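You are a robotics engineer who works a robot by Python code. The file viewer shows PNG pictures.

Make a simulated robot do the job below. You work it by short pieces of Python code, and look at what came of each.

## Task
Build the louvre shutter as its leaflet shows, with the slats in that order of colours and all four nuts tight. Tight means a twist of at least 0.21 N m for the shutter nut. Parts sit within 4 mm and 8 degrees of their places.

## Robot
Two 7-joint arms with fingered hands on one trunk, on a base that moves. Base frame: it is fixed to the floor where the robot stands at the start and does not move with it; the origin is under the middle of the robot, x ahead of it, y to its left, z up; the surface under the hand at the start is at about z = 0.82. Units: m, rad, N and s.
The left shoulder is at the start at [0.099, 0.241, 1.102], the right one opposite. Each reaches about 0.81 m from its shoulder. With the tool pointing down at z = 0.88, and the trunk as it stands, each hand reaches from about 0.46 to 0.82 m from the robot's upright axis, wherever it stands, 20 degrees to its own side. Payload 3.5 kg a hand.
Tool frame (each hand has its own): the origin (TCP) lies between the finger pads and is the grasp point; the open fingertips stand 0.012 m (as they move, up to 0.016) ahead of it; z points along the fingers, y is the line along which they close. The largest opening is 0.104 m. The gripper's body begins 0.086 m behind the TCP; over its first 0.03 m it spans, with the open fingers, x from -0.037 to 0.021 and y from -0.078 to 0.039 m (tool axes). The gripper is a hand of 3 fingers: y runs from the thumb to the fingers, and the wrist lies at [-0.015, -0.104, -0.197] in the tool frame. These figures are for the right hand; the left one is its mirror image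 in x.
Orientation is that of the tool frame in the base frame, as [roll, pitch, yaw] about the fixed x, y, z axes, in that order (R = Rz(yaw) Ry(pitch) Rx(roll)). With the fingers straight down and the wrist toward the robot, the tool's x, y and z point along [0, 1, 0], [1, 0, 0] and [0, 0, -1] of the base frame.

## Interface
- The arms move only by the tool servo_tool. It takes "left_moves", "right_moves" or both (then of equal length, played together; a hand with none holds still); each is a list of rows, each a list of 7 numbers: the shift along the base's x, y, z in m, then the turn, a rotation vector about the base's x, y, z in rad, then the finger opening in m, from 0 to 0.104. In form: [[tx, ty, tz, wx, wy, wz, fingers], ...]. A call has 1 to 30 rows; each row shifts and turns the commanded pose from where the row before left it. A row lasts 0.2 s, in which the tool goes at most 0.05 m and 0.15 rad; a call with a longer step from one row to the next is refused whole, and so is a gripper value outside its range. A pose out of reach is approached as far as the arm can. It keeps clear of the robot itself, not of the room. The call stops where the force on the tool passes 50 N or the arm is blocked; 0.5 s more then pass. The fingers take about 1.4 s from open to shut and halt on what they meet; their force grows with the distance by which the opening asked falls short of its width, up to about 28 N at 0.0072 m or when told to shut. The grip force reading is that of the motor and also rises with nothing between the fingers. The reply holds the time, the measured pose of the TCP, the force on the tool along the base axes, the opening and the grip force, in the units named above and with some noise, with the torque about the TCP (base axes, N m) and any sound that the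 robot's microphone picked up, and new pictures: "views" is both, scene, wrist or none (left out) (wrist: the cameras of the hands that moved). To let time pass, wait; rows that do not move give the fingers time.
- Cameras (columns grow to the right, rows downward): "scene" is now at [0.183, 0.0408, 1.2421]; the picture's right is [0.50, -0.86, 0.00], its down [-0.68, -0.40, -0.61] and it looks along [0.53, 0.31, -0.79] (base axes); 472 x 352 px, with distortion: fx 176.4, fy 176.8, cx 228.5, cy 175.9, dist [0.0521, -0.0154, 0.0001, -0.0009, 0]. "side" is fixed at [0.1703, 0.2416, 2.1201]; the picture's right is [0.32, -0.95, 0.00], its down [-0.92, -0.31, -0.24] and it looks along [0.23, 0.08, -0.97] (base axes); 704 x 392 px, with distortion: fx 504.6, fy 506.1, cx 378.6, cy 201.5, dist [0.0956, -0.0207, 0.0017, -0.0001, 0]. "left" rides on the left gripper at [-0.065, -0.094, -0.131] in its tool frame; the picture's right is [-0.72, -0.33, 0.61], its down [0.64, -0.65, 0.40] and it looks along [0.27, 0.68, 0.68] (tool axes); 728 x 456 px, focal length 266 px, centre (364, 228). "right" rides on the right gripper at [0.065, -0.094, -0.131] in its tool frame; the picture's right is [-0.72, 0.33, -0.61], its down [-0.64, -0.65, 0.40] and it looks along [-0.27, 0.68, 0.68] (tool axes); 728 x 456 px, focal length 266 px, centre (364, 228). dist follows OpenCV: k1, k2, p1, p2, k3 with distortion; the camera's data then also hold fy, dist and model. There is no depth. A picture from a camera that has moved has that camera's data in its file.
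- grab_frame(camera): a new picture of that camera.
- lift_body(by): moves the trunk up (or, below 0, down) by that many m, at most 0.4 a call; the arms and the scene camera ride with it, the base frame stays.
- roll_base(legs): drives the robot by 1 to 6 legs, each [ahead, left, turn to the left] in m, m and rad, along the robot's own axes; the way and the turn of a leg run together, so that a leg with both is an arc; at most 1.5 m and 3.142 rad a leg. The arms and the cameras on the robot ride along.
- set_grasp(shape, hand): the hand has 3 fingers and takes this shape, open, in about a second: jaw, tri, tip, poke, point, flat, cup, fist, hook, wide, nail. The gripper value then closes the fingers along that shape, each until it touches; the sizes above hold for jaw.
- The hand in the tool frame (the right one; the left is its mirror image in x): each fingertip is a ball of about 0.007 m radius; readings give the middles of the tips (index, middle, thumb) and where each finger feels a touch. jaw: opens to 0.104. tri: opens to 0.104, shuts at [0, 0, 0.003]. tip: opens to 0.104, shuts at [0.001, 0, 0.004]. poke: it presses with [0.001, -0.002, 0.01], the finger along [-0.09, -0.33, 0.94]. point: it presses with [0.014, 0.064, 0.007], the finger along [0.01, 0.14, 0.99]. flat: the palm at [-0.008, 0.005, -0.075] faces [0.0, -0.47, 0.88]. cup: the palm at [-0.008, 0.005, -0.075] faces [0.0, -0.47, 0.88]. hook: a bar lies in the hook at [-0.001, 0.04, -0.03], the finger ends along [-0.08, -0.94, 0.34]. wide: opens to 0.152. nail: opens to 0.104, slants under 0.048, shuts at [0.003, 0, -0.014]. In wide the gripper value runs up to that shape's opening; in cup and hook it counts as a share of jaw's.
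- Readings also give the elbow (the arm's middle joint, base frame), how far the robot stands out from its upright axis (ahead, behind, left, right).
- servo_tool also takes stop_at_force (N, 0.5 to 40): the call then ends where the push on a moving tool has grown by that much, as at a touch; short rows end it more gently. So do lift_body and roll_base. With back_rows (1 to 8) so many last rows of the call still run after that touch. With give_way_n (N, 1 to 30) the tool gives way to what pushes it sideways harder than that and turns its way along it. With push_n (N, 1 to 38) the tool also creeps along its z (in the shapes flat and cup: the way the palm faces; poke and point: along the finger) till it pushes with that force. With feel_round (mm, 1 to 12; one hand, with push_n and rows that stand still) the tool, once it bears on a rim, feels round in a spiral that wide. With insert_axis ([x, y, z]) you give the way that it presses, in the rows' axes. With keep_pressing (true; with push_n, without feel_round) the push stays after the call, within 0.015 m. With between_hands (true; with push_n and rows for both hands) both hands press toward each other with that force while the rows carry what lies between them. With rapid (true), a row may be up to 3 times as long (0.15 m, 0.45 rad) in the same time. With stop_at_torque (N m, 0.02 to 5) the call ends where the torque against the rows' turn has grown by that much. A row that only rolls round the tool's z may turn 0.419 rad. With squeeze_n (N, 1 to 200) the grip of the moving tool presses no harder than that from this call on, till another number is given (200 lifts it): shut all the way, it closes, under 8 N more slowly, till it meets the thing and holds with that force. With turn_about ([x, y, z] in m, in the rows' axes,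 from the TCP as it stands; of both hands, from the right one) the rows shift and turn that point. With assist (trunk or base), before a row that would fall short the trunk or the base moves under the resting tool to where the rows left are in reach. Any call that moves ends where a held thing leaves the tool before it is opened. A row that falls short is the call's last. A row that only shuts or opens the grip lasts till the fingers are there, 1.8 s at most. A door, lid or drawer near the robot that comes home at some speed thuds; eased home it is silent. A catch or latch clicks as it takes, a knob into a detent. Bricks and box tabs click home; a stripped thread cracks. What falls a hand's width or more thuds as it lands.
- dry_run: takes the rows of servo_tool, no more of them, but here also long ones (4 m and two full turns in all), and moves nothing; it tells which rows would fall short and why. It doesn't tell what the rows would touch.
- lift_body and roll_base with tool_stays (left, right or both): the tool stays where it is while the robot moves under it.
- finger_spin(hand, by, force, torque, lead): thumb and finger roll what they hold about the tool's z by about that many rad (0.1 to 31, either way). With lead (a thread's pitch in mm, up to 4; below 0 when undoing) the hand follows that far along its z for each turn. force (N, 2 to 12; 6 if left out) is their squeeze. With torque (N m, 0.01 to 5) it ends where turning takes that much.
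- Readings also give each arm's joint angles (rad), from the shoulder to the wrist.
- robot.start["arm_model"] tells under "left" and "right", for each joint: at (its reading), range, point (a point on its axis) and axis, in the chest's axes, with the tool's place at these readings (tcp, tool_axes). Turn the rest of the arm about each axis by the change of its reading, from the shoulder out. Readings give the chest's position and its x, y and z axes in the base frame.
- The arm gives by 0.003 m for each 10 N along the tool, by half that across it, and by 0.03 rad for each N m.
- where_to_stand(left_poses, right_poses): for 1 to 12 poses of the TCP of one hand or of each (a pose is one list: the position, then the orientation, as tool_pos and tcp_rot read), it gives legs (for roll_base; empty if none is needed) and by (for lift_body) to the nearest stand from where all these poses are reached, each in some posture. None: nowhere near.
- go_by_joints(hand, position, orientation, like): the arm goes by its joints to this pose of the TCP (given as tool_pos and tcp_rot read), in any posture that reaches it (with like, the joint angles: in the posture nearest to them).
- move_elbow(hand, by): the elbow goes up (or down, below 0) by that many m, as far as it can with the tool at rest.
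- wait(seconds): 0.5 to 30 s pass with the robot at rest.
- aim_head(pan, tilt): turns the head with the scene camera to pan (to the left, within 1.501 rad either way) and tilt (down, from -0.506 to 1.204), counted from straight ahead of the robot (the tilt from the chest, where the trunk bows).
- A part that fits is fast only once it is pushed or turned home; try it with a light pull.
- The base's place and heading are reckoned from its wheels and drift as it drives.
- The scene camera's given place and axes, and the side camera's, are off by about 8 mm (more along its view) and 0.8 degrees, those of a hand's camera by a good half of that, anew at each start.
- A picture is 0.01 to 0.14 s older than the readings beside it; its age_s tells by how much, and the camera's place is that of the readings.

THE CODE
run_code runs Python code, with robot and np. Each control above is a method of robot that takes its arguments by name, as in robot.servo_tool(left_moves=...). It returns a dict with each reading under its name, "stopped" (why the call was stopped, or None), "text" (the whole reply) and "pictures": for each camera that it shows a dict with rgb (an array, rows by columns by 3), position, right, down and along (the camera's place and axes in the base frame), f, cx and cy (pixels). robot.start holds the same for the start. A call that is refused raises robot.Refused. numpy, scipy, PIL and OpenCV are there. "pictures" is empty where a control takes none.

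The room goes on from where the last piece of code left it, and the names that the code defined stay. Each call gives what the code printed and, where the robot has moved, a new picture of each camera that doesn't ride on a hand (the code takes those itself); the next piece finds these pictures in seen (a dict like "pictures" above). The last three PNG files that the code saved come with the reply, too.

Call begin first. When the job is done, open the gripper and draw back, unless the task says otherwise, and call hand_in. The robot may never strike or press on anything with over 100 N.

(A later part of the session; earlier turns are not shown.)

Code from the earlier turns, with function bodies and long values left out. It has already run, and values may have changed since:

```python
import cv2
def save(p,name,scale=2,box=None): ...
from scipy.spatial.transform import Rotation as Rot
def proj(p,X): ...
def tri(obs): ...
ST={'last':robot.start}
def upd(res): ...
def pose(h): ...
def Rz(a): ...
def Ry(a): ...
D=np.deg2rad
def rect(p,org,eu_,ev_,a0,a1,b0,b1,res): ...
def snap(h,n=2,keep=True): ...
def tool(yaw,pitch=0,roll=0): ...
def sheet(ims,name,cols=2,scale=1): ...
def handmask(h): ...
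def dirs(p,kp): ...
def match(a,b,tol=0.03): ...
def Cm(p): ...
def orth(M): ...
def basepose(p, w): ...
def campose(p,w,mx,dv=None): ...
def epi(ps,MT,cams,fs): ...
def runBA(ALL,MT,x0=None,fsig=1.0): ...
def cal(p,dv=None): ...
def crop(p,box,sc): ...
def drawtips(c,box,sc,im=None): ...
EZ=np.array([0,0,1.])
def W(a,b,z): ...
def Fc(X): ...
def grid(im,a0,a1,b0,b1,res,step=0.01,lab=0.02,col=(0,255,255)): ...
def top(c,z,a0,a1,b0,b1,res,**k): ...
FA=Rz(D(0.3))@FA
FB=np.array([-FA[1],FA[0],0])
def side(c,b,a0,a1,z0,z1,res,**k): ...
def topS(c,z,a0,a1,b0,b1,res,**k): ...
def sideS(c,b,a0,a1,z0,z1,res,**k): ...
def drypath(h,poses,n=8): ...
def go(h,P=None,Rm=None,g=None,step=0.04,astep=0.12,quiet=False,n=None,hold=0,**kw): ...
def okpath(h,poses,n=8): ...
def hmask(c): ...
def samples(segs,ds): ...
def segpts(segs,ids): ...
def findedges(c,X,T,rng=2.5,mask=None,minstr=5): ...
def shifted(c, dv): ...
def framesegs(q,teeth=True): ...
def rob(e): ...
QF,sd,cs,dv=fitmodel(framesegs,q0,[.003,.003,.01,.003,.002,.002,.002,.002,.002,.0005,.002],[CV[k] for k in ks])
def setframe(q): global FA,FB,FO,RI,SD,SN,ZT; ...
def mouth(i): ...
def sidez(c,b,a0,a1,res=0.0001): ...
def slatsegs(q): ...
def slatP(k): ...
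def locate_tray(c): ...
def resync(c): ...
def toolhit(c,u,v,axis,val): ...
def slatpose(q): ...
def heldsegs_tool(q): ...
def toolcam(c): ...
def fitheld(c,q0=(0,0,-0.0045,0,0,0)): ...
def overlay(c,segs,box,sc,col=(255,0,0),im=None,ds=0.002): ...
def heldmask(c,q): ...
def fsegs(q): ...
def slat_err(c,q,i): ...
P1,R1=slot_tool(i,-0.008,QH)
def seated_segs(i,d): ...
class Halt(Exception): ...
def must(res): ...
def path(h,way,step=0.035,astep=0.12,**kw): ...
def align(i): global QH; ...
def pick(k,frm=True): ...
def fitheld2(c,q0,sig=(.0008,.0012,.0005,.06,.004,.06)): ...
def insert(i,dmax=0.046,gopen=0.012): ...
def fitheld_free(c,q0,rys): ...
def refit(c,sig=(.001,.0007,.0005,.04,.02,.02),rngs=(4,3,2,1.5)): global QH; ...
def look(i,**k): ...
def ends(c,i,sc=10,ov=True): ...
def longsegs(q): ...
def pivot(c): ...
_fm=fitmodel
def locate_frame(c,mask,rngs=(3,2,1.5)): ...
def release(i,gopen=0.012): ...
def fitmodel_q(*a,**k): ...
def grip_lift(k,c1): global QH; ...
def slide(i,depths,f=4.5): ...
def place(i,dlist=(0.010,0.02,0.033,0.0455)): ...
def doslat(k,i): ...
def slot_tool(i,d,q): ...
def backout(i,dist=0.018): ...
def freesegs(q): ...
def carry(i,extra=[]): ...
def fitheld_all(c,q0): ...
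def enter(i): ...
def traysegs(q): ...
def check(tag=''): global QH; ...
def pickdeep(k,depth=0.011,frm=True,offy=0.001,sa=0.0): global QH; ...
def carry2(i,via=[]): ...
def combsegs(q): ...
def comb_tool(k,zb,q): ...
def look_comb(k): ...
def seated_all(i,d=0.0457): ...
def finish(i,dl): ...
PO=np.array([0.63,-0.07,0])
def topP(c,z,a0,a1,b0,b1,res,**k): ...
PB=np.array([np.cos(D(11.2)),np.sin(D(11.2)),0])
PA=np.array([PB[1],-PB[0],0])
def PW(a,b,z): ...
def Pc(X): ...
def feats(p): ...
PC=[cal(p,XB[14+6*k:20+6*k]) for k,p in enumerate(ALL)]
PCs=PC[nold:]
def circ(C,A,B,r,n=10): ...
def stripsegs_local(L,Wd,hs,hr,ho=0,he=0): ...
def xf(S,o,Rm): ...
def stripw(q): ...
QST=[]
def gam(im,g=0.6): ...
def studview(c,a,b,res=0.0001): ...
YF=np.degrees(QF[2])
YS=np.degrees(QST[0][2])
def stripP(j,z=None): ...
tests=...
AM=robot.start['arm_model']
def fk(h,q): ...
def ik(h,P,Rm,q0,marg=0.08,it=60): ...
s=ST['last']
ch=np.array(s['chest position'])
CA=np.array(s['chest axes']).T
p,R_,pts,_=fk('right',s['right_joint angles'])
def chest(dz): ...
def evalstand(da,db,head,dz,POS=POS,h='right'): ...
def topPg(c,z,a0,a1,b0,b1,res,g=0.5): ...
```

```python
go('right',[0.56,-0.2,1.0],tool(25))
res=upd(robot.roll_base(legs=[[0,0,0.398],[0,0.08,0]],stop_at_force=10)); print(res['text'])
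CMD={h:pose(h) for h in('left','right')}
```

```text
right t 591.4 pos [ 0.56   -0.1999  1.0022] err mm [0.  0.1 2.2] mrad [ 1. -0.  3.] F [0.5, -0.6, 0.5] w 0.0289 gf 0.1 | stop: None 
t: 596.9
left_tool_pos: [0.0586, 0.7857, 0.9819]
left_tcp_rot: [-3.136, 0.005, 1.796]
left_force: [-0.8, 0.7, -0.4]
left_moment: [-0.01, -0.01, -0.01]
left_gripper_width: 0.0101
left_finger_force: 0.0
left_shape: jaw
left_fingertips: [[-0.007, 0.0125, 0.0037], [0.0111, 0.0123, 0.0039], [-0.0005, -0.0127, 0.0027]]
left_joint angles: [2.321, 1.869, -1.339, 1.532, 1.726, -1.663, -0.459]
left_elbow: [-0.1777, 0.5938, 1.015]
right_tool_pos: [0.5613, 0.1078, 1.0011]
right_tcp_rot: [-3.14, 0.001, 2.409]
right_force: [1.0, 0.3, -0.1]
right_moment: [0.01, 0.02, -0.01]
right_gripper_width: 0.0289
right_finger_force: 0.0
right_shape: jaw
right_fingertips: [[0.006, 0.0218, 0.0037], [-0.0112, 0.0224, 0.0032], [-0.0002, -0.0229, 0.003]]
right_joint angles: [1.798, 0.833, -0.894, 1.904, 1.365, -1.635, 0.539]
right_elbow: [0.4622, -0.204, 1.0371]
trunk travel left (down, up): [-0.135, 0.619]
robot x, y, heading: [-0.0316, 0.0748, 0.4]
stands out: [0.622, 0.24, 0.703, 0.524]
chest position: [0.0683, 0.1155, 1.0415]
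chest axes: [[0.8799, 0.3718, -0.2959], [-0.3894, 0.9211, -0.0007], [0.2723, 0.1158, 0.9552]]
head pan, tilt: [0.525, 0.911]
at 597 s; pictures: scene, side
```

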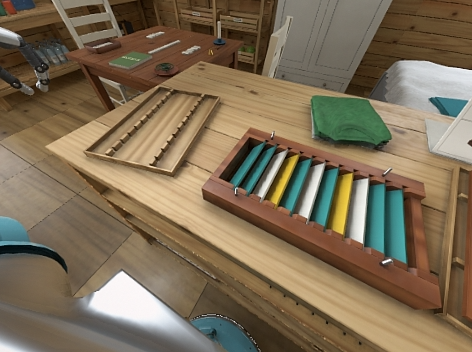

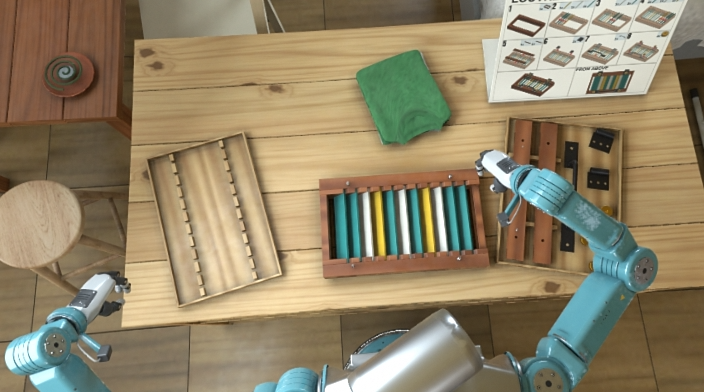

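```python
upd(robot.aim_head(pan=-0.15,tilt=0.85))
NV=[]
for P,Rm in ((W(0.15,0.0,0.97),tool(YF+20,10)),(W(0.0,0.104,0.94),tool(YF)),(W(0.0,-0.104,0.94),tool(YF)),(stripP(0,0.92),tool(YS+90))):
    if not okpath('right',[(P,Rm)]): continue
    must(go('right',P,Rm,quiet=True)); p=snap('right',n=2); NV.append(cal(p)); print(p['state']['right_joint angles'],p['state']['right_elbow'])
def fsegs4(q):
    qq=QF.copy(); qq[:4]+=q; return framesegs(qq)
dq,sd,cs,dv=_fm(fsegs4,[0,0,0,0],[.005,.005,.01,.001],NV[:3],ds=0.003,rngs=(8,5,3,2,1.5)); print(dq*1000,sd*1000,(dv*1000).round(1))
sheet([overlay(c,fsegs4(dq),(0,0,728,456),1,(0,255,0),ds=0.006) for c in cs]+NV[3:],'r.png')
```

```text
[1.866, 0.747, -1.023, 2.037, 1.428, -1.768, 0.864] [0.4723, -0.1791, 1.0473]
[1.897, 0.225, -1.262, 1.599, 0.969, -1.71, 1.236] [0.4702, -0.0203, 1.0505]
[2.306, 0.241, -1.511, 2.283, 1.426, -1.705, 2.03] [0.442, -0.0384, 1.1701]
[1.918, 1.025, -1.389, 1.347, 2.098, -1.456, -1.011] [0.4363, -0.2526, 1.0512]
n [308, 212, 339] med [0.11, 0.13, 0.18]
[-0.7338  2.4678  4.1154  0.454 ] [0.2945 0.3002 0.5055 0.2885] [[-0.4 -0.  -0.4  0.2 -0.2  0. ]
 [ 0.1 -0.3  0.6  0.1  0.1 -0.3]
 [ 0.4  0.3 -0.3  0.1 -0.5  0.4]]
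at 608 s; pictures: scene, side, r.png
```

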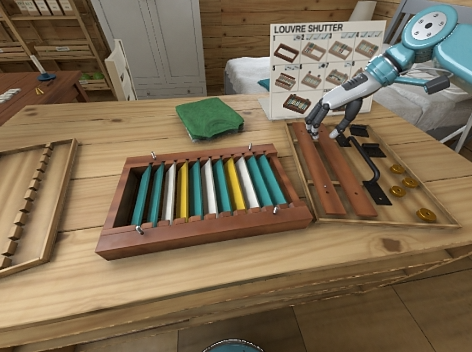

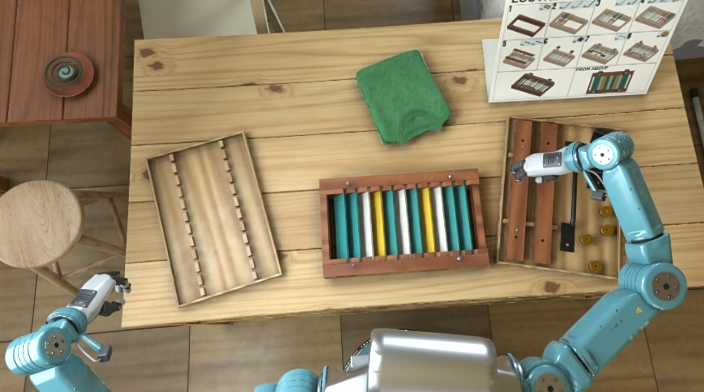

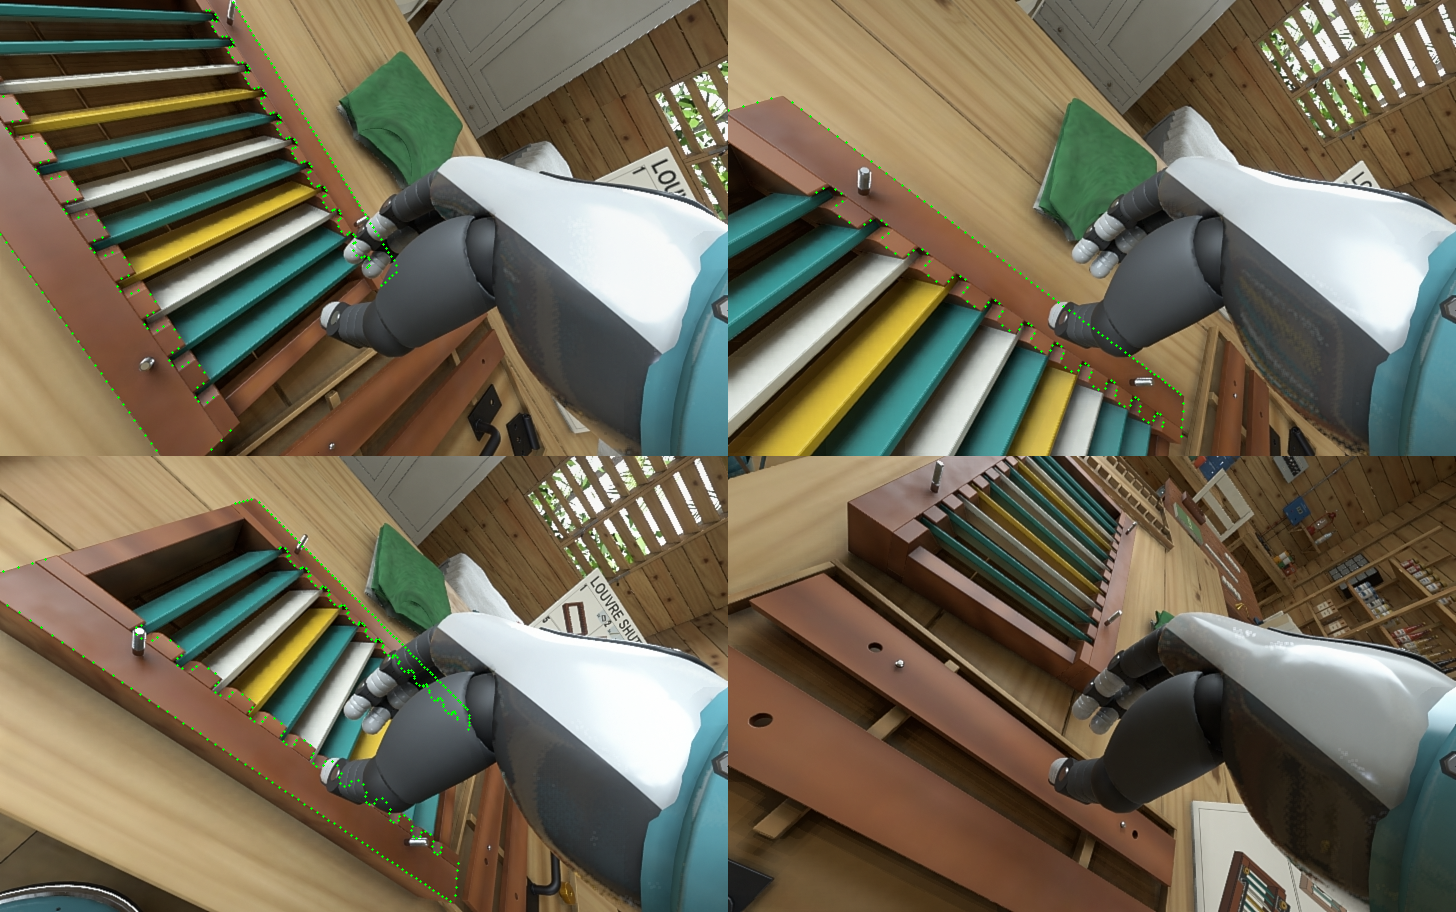

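```python
def remap_world(dq):
    global QF,PO,PA,PB,YF,YS,QST
    c0=np.array([QF[0],QF[1],0]); Rr=Rz(dq[2]); T=lambda X:c0+Rr@(np.array(X)-c0)+np.array([dq[0],dq[1],0])
    PO=T(PO);PA=Rr@PA;PB=Rr@PB
    for q in QST: q[:2]=T([q[0],q[1],0])[:2]; q[2]+=dq[2]
    QF=QF.copy(); QF[:3]+=dq[:3]; setframe(QF); YF=np.degrees(QF[2]); YS=np.degrees(QST[0][2])
OLDP=(PO.copy(),PA.copy(),PB.copy())
remap_world(dq)
STL,STW,STHS,STHR,STT=0.18685,0.02105,0.130,0.0036,0.008
SLOC=stripsegs_local(STL,STW,STHS,STHR)
def stripseg_w(j): q=QST[j]; return xf(SLOC,np.array([q[0],q[1],q[3]]),Rz(q[2]))
STIN=[0,1]
def locate_strips(c):
    r_=_fm(lambda q:sum([stripseg_w(j) for j in STIN],[]),[0],[1],[c],ds=0.005,vsig=(0.0012,0.0015),rngs=(4,3,2,1.5)); return r_[2][0],r_[3][0]
c,dv=locate_strips(NV[3]); print(dv*1000,resync(c))
RS=tool(YS+90)
go('right',stripP(0,0.87),RS,g=0.051,hold=2)
c,dv=locate_strips(cal(snap('right',keep=False))); print(dv*1000,resync(c),c['state']['right_fingertips'],c['state']['right_gripper_width'])
save(overlay(c,stripseg_w(0)+stripseg_w(1),(0,80,500,456),3,ds=0.004),'r.png',1)
```

```text
n [306] med [0.11]
[ 0.8082 -0.096  -0.5892  0.179   0.2462 -0.5179] (array([ 4.6, -0.4, -0.3]), array([-0.2, -1.7, -0.6]))
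right t 609.5 pos [0.6178 0.0053 0.8699] err mm [-2.9 -1.2 -0.1] mrad [-0. -2. -4.] F [-0.1, 0.14, -0.08] w 0.0496 gf 0.2 | stop: None 
n [249] med [0.14]
[ 0.9229  0.5066  0.1445 -0.011  -0.7459 -0.9249] (array([-2.2, -1. ,  0.4]), array([-0.2, -3.4, -5.4])) [[0.0058, 0.0322, 0.0041], [-0.0114, 0.0331, 0.0039], [0.0005, -0.0332, 0.0037]] 0.0496
at 610 s; pictures: scene, side, r.png
```

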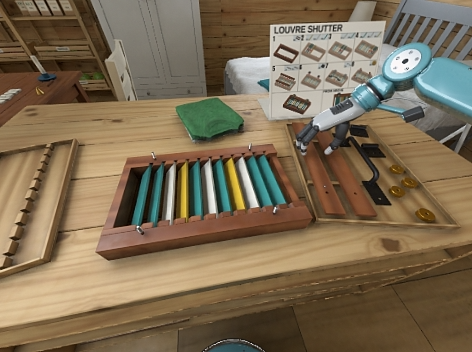

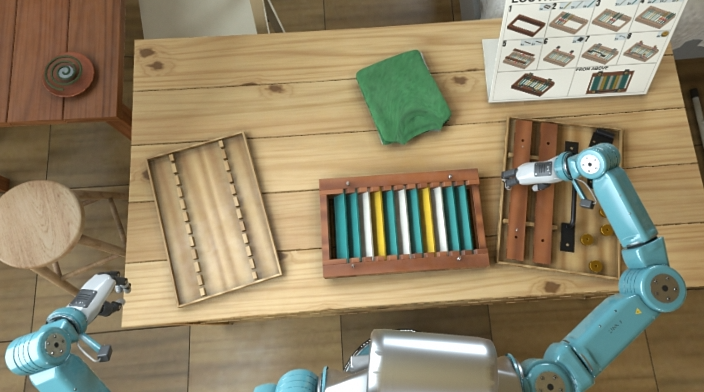

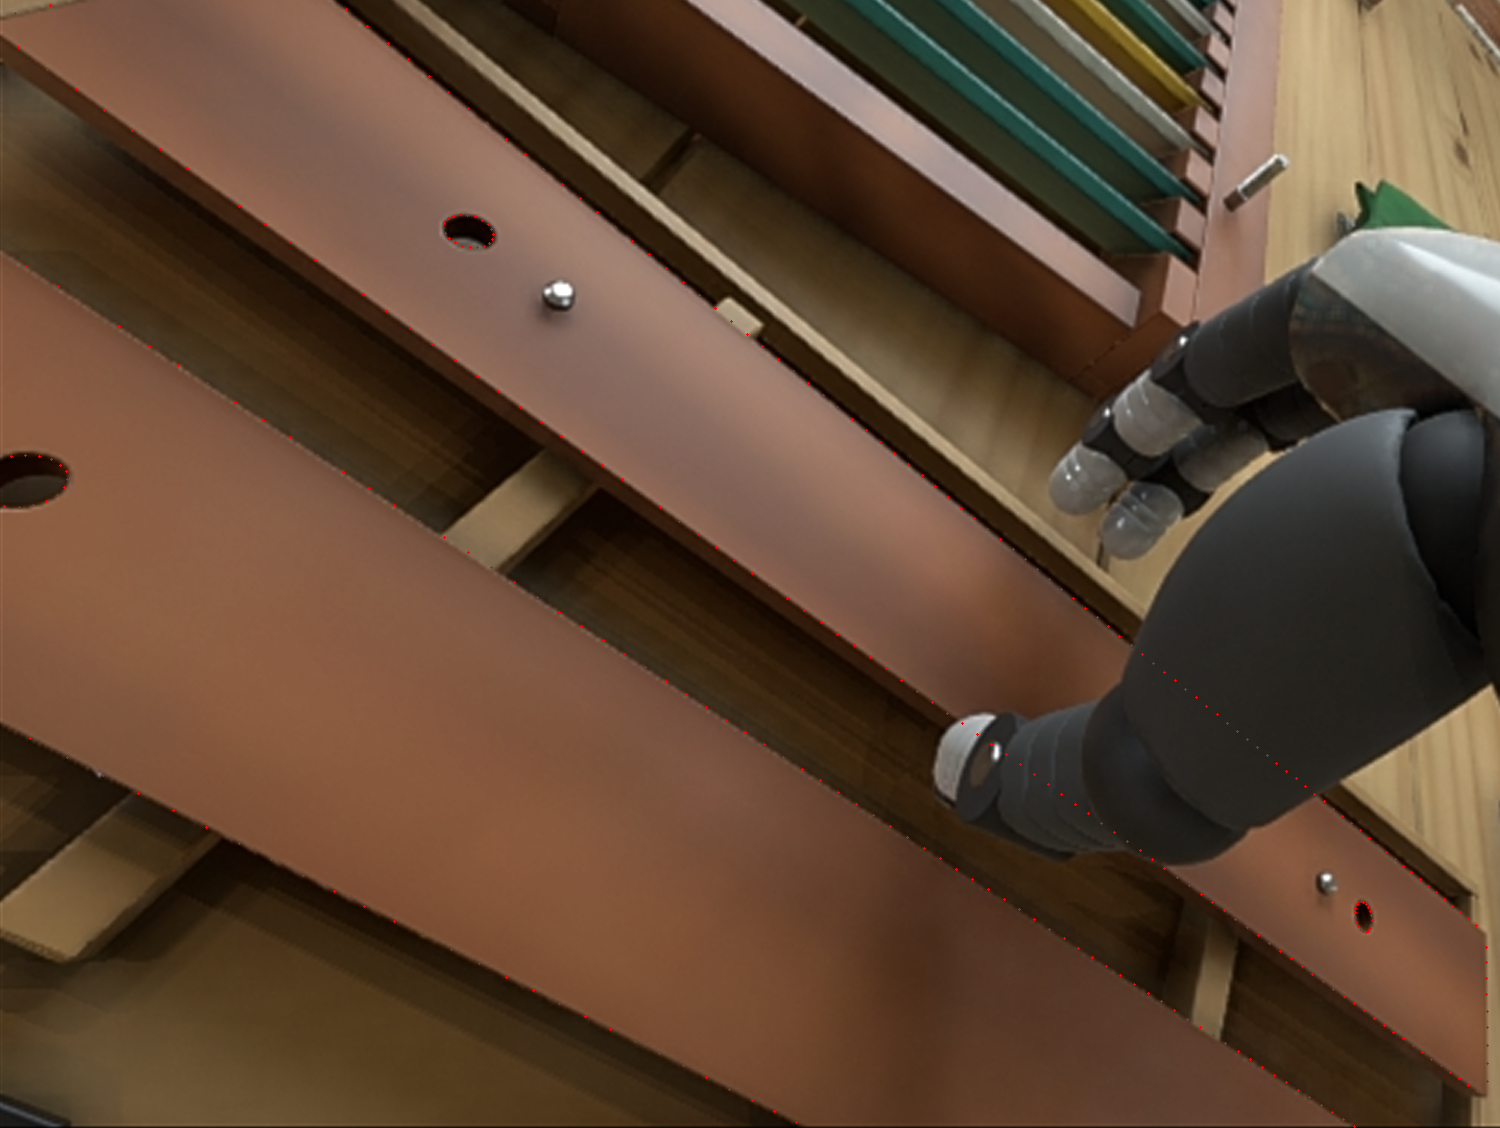

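```python
def traysegs2(q):
    ai,ao,z=q[:3]; bi,bo=q[3:5]; ar=q[5]
    f=lambda a,b:OLDP[0]+a*OLDP[1]+b*OLDP[2]+z*EZ
    return [(f(ai,-0.18),f(ai,0.18)),(f(ao,-0.18),f(ao,0.18)),(f(-0.1,bi),f(0.17,bi)),(f(-0.1,bo),f(0.17,bo)),(f(ar,-0.18),f(ar,0.18)),(f(ar+(ai-ao),-0.18),f(ar+(ai-ao),0.18))]
def topPo(c,z,a0,a1,b0,b1,res,g=0.7): return grid(gam(rect(c,OLDP[0]+z*EZ,OLDP[1],OLDP[2],a0,a1,b0,b1,res),g),a0,a1,b0,b1,res,step=0.005,lab=0.02)
print(tri([(PCs[2],188,624-456),(PCs[3],1010-728,552-456),(PCs[4],334,968-912),(PC[11],213,118)]))
X=tri([(PCs[2],188,624-456),(PCs[3],1010-728,552-456),(PCs[4],334,968-912),(PC[11],213,118)])[0]-OLDP[0]; print(X@OLDP[1],X@OLDP[2],X[2])
sheet([topPo(cc,0.838,-0.135,-0.075,-0.1,0.1,0.0002) for cc in (PCs[3],PCs[4],PCs[5],PC[13])]+[topPg(c,0.838,-0.135,-0.075,-0.1,0.1,0.0002,0.7)],'a.png',5)
```

```text
(array([0.8072, 0.0781, 0.8342]), [array([1.5, 0.7]), array([-0.7,  0.5]), array([-0. , -0.7]), array([-0.2, -0.3])])
-0.1108915730877696 0.2026196999590944 0.8342398412034101
at 610 s; pictures: a.png
```

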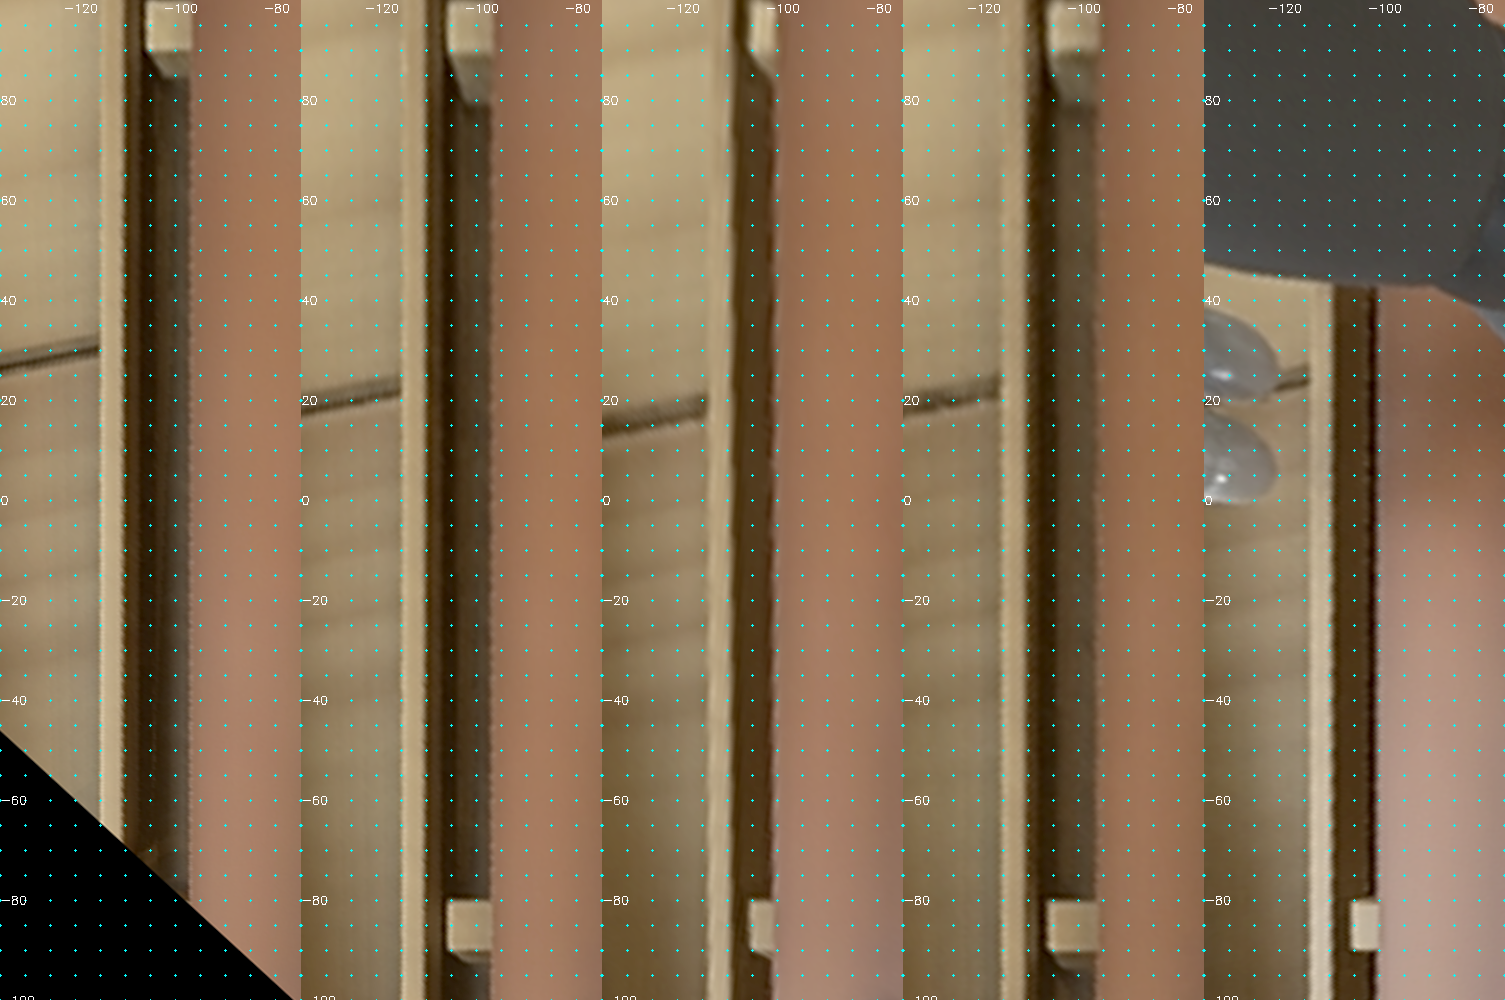

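```python
j=0
P=stripP(j,0.0)+0.0008*PA
must(go('right',P+0.863*EZ,RS,g=0.0475,hold=2))
c,dv=locate_strips(cal(snap('right',keep=False))); print(dv*1000,resync(c),c['state']['right_fingertips'])
res=go('right',P+0.8442*EZ,RS,step=0.003,stop_at_force=3)
c1,dv=locate_strips(cal(snap('right',keep=False))); print(dv*1000,resync(c1),c1['tcp'],c1['state'].get('right_touch'))
RT0=RS.T@Rz(QST[j][2])   # strip axes in the tool frame, nominal
def strip_q0(c1,j): return np.r_[c1['R'].T@(stripP(j)-c1['tcp']),Rot.from_matrix(c1['R'].T@Rz(QST[j][2])@RT0.T).as_rotvec()]
QT=strip_q0(c1,j); print(QT*1000,RT0.round(2))
if c1['tcp'][2]<0.847:
    res=must(go('right',g=0.0,hold=3,squeeze_n=18)); print(res.get('right_touch'),res['right_fingertips'])
    must(go('right',CMD['right'][0]+0.012*EZ,step=0.003))
    c=cal(snap('right',keep=False)); save(c,'r.png',2)
```

```text
right t 610.9 pos [0.6205 0.0041 0.8636] err mm [-0.4 -1.6  0.6] mrad [-6.  9.  7.] F [0.13, -0.27, -0.04] w 0.0473 gf 0.0 | stop: None 
n [245] med [0.17]
[-0.0513  0.6223 -0.8961  0.339  -0.7204 -1.687 ] (array([-0.2, -0.7,  0.1]), array([-3. ,  6.7,  4.3])) [[0.0057, 0.0301, 0.0036], [-0.0105, 0.0303, 0.005], [-0.0004, -0.0327, 0.0034]]
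right t 613.2 pos [0.6203 0.0072 0.8437] err mm [-0.6  1.5 -0.5] mrad [-2. -1.  5.] F [0.4, -0.6, 0.4] w 0.0466 gf 0.0 | stop: None 
n [227] med [0.18]
[ 1.1369  0.3085 -0.2631  0.3688  0.1929 -1.5627] (array([ 0.3,  0.9, -0.7]), array([-0.7, -2.2,  3.9])) [0.6212 0.0066 0.8435] None
[ 0.4802 -0.0101 -2.561  -1.1288  1.9854  3.8942] [[-1. -0.  0.]
 [-0.  1.  0.]
 [ 0.  0. -1.]]
right t 615.2 pos [0.6204 0.0072 0.8433] err mm [-0.8  0.6 -0.2] mrad [-2.  1.  1.] F [-0.02, 0.17, -0.07] w 0.037 gf 17.4 | stop: None 
[[0.0059, 0.0203, 0.0041], [-0.0108, 0.0204, 0.0028], [0.0003, -0.021, 0.003]] [[0.0054, 0.0245, 0.0035], [-0.0114, 0.0254, 0.0026], [0.0, -0.0266, 0.0027]]
right t 616.5 pos [0.6207 0.0062 0.856 ] err mm [-0.5 -0.4  0.5] mrad [-2.  1.  1.] F [0.3, 0.4, -0.8] w 0.037 gf 17.9 | stop: None
at 617 s; pictures: scene, side, r.png
```

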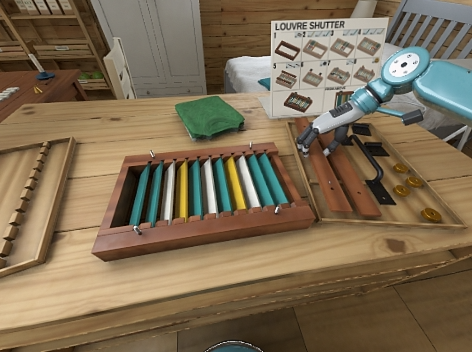

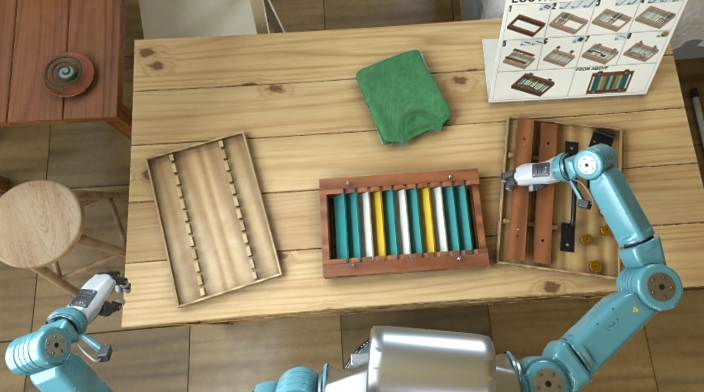

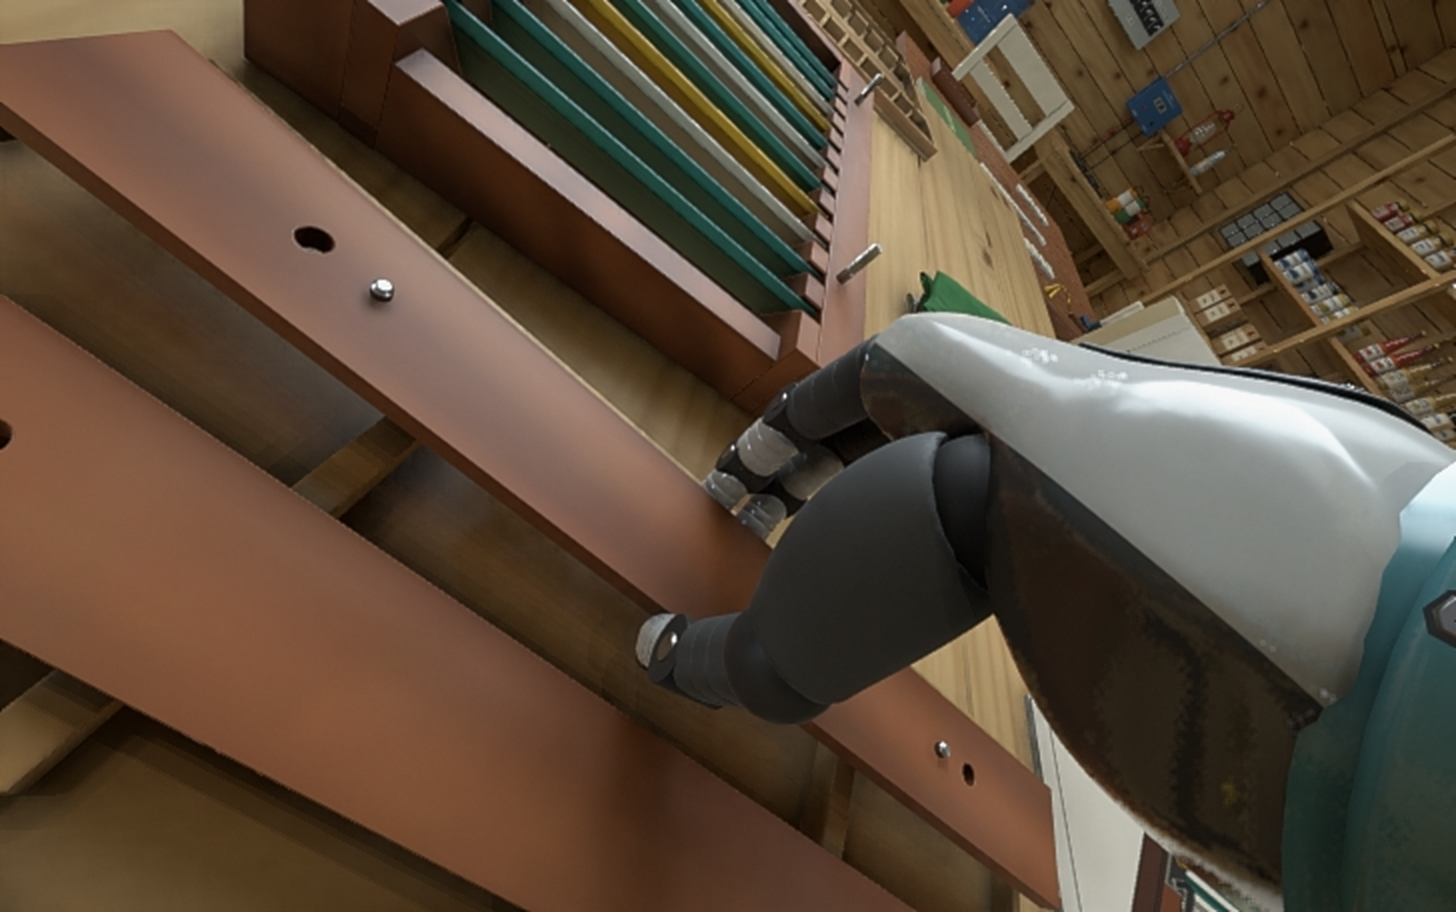

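```python
def rmask(c,extra=6):
    m=np.full((456,728),255,np.uint8); w=c['state']['right_gripper_width']
    tips=np.array(c['state']['right_fingertips']); uv=proj(toolcam(c),tips)
    cv2.fillPoly(m,[np.array([(385,195),(425,160),(455,148),(728,195),(728,456),(630,456),(495,318),(410,368),(385,366),(362,350),(366,300),(385,265)],np.int32)],0)
    for k_,(u,v) in enumerate(uv):
        if k_<2: cv2.line(m,(int(u),int(v)),(420,205),0,30)
        else: cv2.line(m,(int(u),int(v)),(385,335),0,40)
    return m
STRIP_T=stripsegs_local(STL,STW,STHS,STHR)+[(np.array([-STL+.003,-STW,STT]),np.array([STL-.003,-STW,STT]))]
def heldS(loc,q): return xf(loc,np.array(q[:3]),Rot.from_rotvec(q[3:6]).as_matrix())
def fit_any(c,loc,q0,half,sig,ds=0.004,coarse=True,N=8000,minstr=4,verbose=True):
    ct=toolcam(c); m=rmask(c); q1=np.array(q0,float)
    if coarse:
        f=cv2.GaussianBlur(np.sqrt(c['rgb'].astype(np.float32)*255),(0,0),1.5)
        gx=cv2.Sobel(f,cv2.CV_32F,1,0);gy=cv2.Sobel(f,cv2.CV_32F,0,1)
        ids=samples(loc,ds*2.5); X0,T0=segpts(loc,ids); T0=T0/np.linalg.norm(T0,axis=1,keepdims=True); rng=np.random.default_rng(0)
        def score(Q):
            Rm=Rot.from_rotvec(Q[:,3:]).as_matrix(); X=np.einsum('nij,kj->nki',Rm,X0)+Q[:,None,:3]; T=np.einsum('nij,kj->nki',Rm,T0)
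            uv=proj(ct,X.reshape(-1,3)); t=proj(ct,(X+T*1e-4).reshape(-1,3))-uv; t/=np.linalg.norm(t,axis=1,keepdims=True)
            u=np.clip(uv.round().astype(int),0,[727,455]); g=np.linalg.norm(-gx[u[:,1],u[:,0]]*t[:,1:]+gy[u[:,1],u[:,0]]*t[:,:1],axis=1)
            return (np.minimum(g,90)*(m[u[:,1],u[:,0]]>0)).reshape(len(Q),-1).sum(1)
        half=np.array(half); lo=q1-half;hi=q1+half
        Q=np.r_[[q1],lo+(hi-lo)*rng.random((N,6))]; s=score(Q)
        for it in range(6):
            top_=Q[np.argsort(-s)[:40]]; Q=np.r_[top_,np.clip(np.repeat(top_,50,0)+rng.normal(size=(2000,6))*(hi-lo)*0.08*0.65**it,lo,hi)]; s=score(Q)
        q1=Q[s.argmax()]
    q,sd,_,_=_fm(lambda q:heldS(loc,q),q1,sig,[ct],ds=ds,vsig=(1e-6,1e-6),rngs=(3,2,1.5) if coarse else (7,4,2.5,1.5),masks=[m],minstr=minstr,verbose=verbose)
    return q,sd
SHALF=(.002,.002,.003,.08,.05,.1); SSIG=(.002,.002,.002,.05,.03,.05)
STIN.remove(0)
QT,sd=fit_any(c,STRIP_T,QT,SHALF,SSIG); print(QT*1000,sd*1000)
def boxmask(c,q,lo,hi,m=None):
    o,Rm=slatpose(q); X=np.array([o+Rm@np.array([x,y,z]) for x in(lo[0],hi[0]) for y in(lo[1],hi[1]) for z in(lo[2],hi[2])])
    if m is None: m=rmask(c)
    cv2.fillConvexPoly(m,cv2.convexHull(proj(toolcam(c),X).astype(np.int32)),0); return m
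def stripmask(c): return boxmask(c,QT,(-STL-.002,-STW-.002,-.002),(STL+.002,STW+.002,STT+.002))
STUDB=0.1037
def part_tool(q,P,yaw=None):
    o,Rh=slatpose(q); Rm=tool(YF if yaw is None else yaw)@Rh.T; return P-Rm@o,Rm
path('right',[(np.r_[CMD['right'][0][:2],0.925],RS)],step=0.015)
P1,R1=part_tool(QT,W(0,STUDB,0.925))
path('right',[(W(0.17,0.08,0.927),tool(YF+45)),(P1,R1)],step=0.02,astep=0.06)
c=cal(snap('right',keep=False)); QT,sd=fit_any(c,STRIP_T,QT,SHALF,SSIG); print(QT*1000,sd*1000)
save(overlay(toolcam(c),heldS(STRIP_T,QT),(0,0,560,456),2.8,ds=0.004),'r.png',1)
```

```text
n [265] med [0.15]
[ -0.0136   0.0644  -2.9815 -25.9258   1.7375   5.17  ] [0.2773 0.0794 0.1084 4.6465 1.4078 0.8334]
right t 618.3 pos [0.6215 0.0076 0.8982] err mm [  0.3   1.  -26.8] mrad [-2. -1.  5.] F [0.2, -0.5, 0.2] w 0.0126 gf 0.0 | stop: stopped in row 5 (right hand): the held thing left the tool; the commanded pose is now the measured one 
Traceback (most recent call last):
  File "code84", line 41, in <module>
    path('right',[(np.r_[CMD['right'][0][:2],0.925],RS)],step=0.015)
    ~~~~^^^^^^^^^^^^^^^^^^^^^^^^^^^^^^^^^^^^^^^^^^^^^^^^^^^^^^^^^^^^
  File "code33", line 15, in path
    for P,Rm in way: must(go(h,P,Rm,step=step,astep=astep,quiet=True,**kw))
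                     ~~~~^^^^^^^^^^^^^^^^^^^^^^^^^^^^^^^^^^^^^^^^^^^^^^^^^^
  File "code33", line 10, in must
    if res['stopped']: raise Halt(res['stopped'])
                       ^^^^^^^^^^^^^^^^^^^^^^^^^^
Halt: stopped in row 5 (right hand): the held thing left the tool; the commanded pose is now the measured one
at 618 s; pictures: scene, side
```

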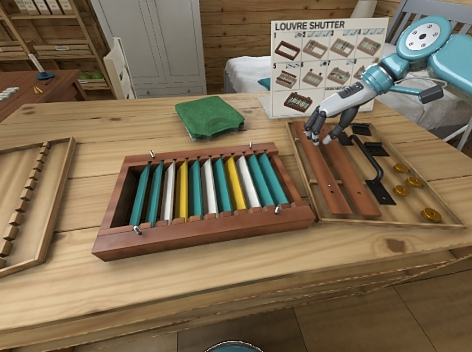

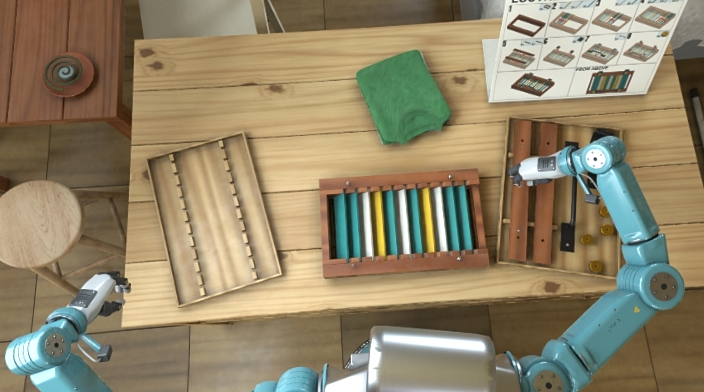

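```python
print(ST['last']['text'])
go('right',g=0.052,hold=3)
c=cal(snap('right',keep=False)); c,dv=locate_strips(c); print(dv*1000,resync(c))
def fit_strip_w(cs,q0):
    q,sd,_,_=_fm(lambda q:xf(SLOC,np.array([q[0],q[1],q[3]]),Rz(q[2])),q0[:4],[.004,.004,.03,.001],cs,ds=0.004,vsig=(1e-6,1e-6),rngs=(12,8,5,3,2,1.5),masks=[rmask(x) for x in cs]); return q
q=fit_strip_w([c],QST[0]); print((q-QST[0][:4])*1000,Pc(np.r_[q[:2],q[3]]))
save(overlay(c,xf(SLOC,np.array([q[0],q[1],q[3]]),Rz(q[2])),(0,0,560,456),2.8,ds=0.004),'r.png',1)
```

```text
t: 618.3
left_tool_pos: [0.0598, 0.7848, 0.9807]
left_tcp_rot: [-3.136, 0.003, 1.796]
left_force: [-0.1, 0.2, -0.1]
left_moment: [0.03, -0.02, -0.02]
left_gripper_width: 0.0101
left_finger_force: 0.0
left_shape: jaw
left_fingertips: [[-0.007, 0.0125, 0.0037], [0.0111, 0.0123, 0.0039], [-0.0005, -0.0127, 0.0027]]
left_joint angles: [2.349, 1.864, -1.344, 1.529, 1.717, -1.681, -0.457]
left_elbow: [-0.1748, 0.5948, 1.0122]
right_tool_pos: [0.6215, 0.0076, 0.8982]
right_tcp_rot: [-3.139, 0.001, -2.939]
right_force: [0.2, -0.5, 0.2]
right_moment: [0.02, -0.03, -0.01]
right_gripper_width: 0.0126
right_finger_force: 0.0
right_shape: jaw
right_fingertips: [[0.0058, 0.0137, 0.0043], [-0.0113, 0.016, 0.0039], [0.0002, -0.0136, 0.004]]
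right_joint angles: [1.892, 1.044, -1.382, 1.398, 2.089, -1.422, -1.007]
right_elbow: [0.437, -0.2586, 1.0406]
right joints allow a turn about the tool's z of: [4.014, -1.745]
trunk travel left (down, up): [-0.133, 0.621]
robot x, y, heading: [-0.0314, 0.0746, 0.4]
stands out: [0.623, 0.24, 0.702, 0.551]
chest position: [0.0685, 0.1144, 1.039]
chest axes: [[0.879, 0.3715, -0.2991], [-0.3893, 0.9211, 0.0], [0.2755, 0.1164, 0.9542]]
head pan, tilt: [-0.148, 0.852]
stopped in row 5 (right hand): the held thing left the tool; the commanded pose is now the measured one
right t 620.4 pos [0.6215 0.0074 0.8983] err mm [ 0.  -0.2  0.1] mrad [0. 0. 0.] F [0.1, -0.08, 0.06] w 0.0501 gf 0.1 | stop: None 
n [92] med [0.07]
[ 0.6614  0.2661 -0.0373  0.0598 -0.0934 -0.6116] (array([-0.1, -0.6,  0.1]), array([ 1. , -0.7, -0.1]))
n [224] med [0.12]
[-0.4838 -2.1719 24.1682  0.1662] [-0.0717  0.0039  0.8462]
at 621 s; pictures: scene, side, r.png
```

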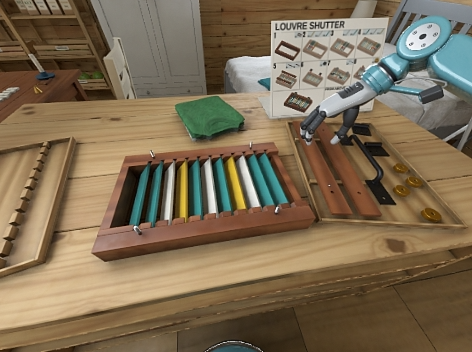

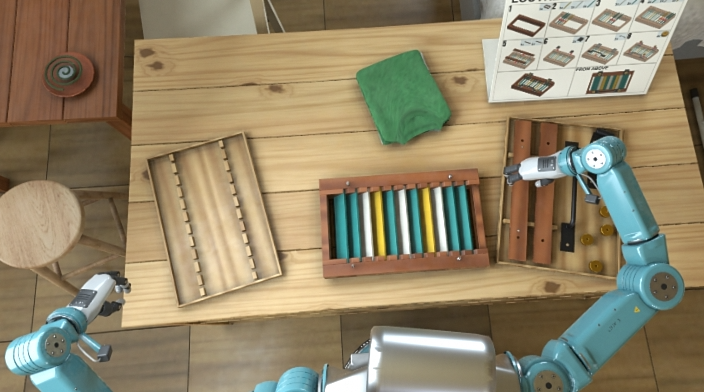

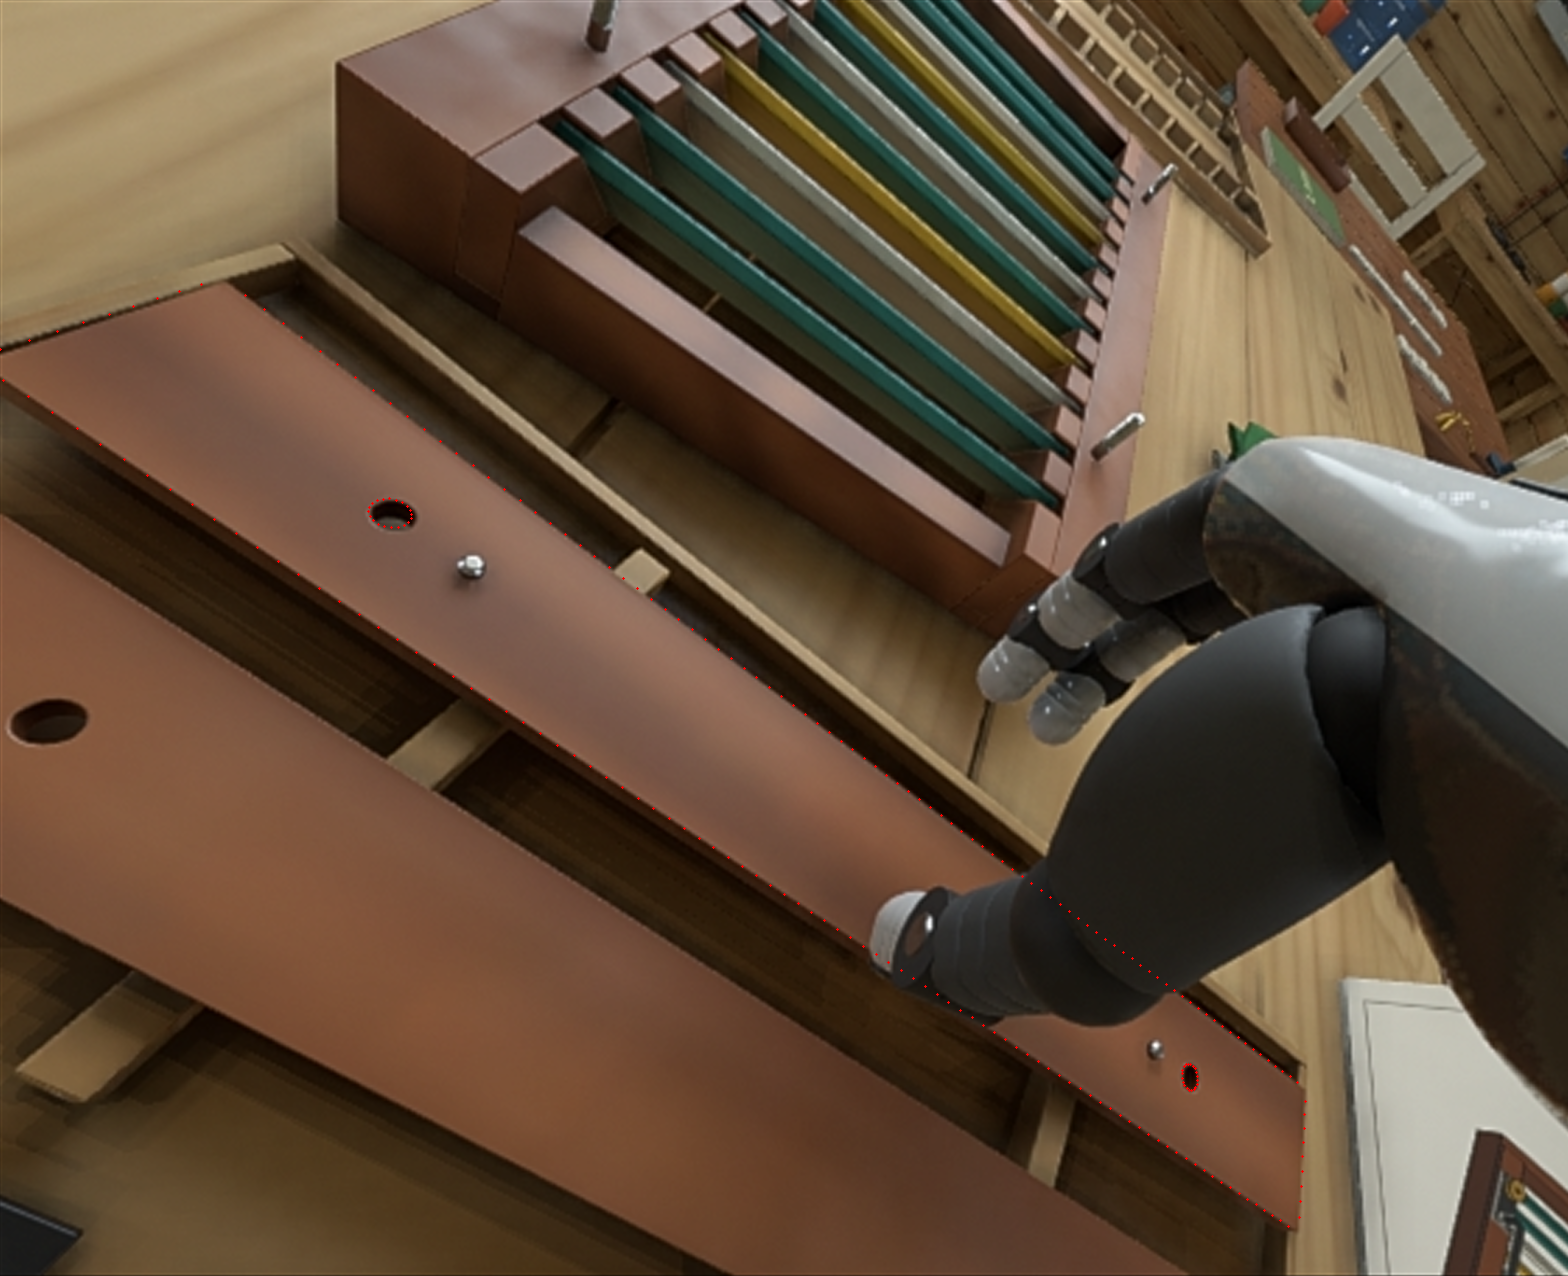

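```python
QST[0][:4]=q; STIN=[0,1]
def grab_strip(j,zt=0.8445,sq=18,offa=0.0008):
    global QT
    RS=tool(np.degrees(QST[j][2])+90); P=stripP(j,0.0)+offa*PA
    must(go('right',P+0.865*EZ,RS,g=0.048,hold=2,quiet=True))
    c,dv=locate_strips(cal(snap('right',keep=False))); print(dv*1000,resync(c))
    res=go('right',P+zt*EZ,RS,step=0.003,stop_at_force=3)
    c1,dv=locate_strips(cal(snap('right',keep=False))); print(resync(c1),c1['tcp'],c1['state'].get('right_touch'))
    QT=strip_q0(c1,j); print(QT*1000)
    if c1['tcp'][2]>zt+0.002: raise Halt('high')
    res=must(go('right',g=0.0,hold=4,squeeze_n=sq)); print(res.get('right_touch'),res['right_fingertips'])
def chk(tag='',coarse=False):
    global QT
    c=cal(snap('right',n=1,keep=False)); QT,sd=fit_any(c,STRIP_T,QT,SHALF,SSIG,coarse=coarse,verbose=False); s=c['state']
    print(tag,s['t'],(QT*1000).round(1),s['right_gripper_width'],s['right_finger_force'],s.get('right_touch'),s['right_mean force']); return c
grab_strip(0,sq=200)
must(go('right',CMD['right'][0]+0.005*EZ,step=0.003,quiet=True))
c=chk('lift',True)
Bq=Rz(QST[0][2])[:,0]
def shuffle(v,n=3):
    k_=int(round(0.04/v)); rows=[]
    for _ in range(n): rows+=[list(map(float,-v*Bq))+[0,0,0,0.]]*k_+[list(map(float,v*Bq))+[0,0,0,0.]]*k_
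    res=upd(robot.servo_tool(right_moves=rows[:30])); 
    if res['stopped']: print(res['stopped']); CMD['right']=pose('right'); raise Halt('x')
for v,n in((0.008,3),(0.02,7),(0.02,7)):
    shuffle(v,n); c=chk('v%g'%v)
```

```text
n [245] med [0.13]
[ 0.4613  0.5563  0.0264  0.6519 -0.6766 -1.0392] (array([0.6, 0.1, 1.2]), array([-0.2, -1.2, -1.7]))
right t 624.1 pos [0.6198 0.0032 0.8433] err mm [-0.6 -0.3 -1.2] mrad [-2. -2.  0.] F [-0.9, 1.9, 0.1] w 0.0479 gf 0.1 | stop: None 
n [218] med [0.26]
(array([-1.5, -0.5, -0.4]), array([-2.4, -1.9, -1.1])) [0.6189 0.003  0.8441] [None, None, [-0.0001, -0.042, -0.0029]]
[-1.579   0.9664 -2.1507 -2.748   1.3297 -1.1146]
right t 626.4 pos [0.6199 0.003  0.8429] err mm [ 1.  -0.  -1.2] mrad [-0.  2.  2.] F [-0.18, 0.19, -0.06] w 0.0326 gf 27.6 | stop: None 
[[0.0049, 0.0199, 0.0044], [-0.0105, 0.0199, 0.0042], [0.0002, -0.0215, 0.0024]] [[0.0055, 0.0239, 0.004], [-0.0109, 0.0251, 0.0042], [0.0, -0.0268, 0.0026]]
lift 627.6 [ -1.5  -0.9  -2.7  -0.3 -11.7  -5. ] 0.0328 27.8 [[0.0044, 0.0199, 0.0046], [-0.0106, 0.0198, 0.0039], [-0.0003, -0.0219, 0.0028]] [0.29, -0.04, -0.97]
v0.008 634.6 [ -1.5  -1.   -2.8  -0.5 -14.1  -0.9] 0.0324 28.7 [[0.0054, 0.0204, 0.0041], [-0.0124, 0.0202, 0.0031], [-0.0006, -0.0219, 0.0032]] [0.16, -0.17, -1.0]
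v0.02 641.1 [ -2.2  -0.9  -2.6   1.6 -11.4 -11.1] 0.032 27.8 [[0.0062, 0.0201, 0.0038], [-0.012, 0.0199, 0.003], [-0.0017, -0.0224, 0.0025]] [-0.09, -0.11, -0.74]
v0.02 647.6 [ -2.5  -1.   -2.7   5.4 -10.7 -13.1] 0.032 27.8 [[0.0062, 0.0205, 0.0034], [-0.0124, 0.0199, 0.0031], [-0.0015, -0.0222, 0.0035]] [0.21, -0.01, -0.44]
at 648 s; pictures: scene, side
```

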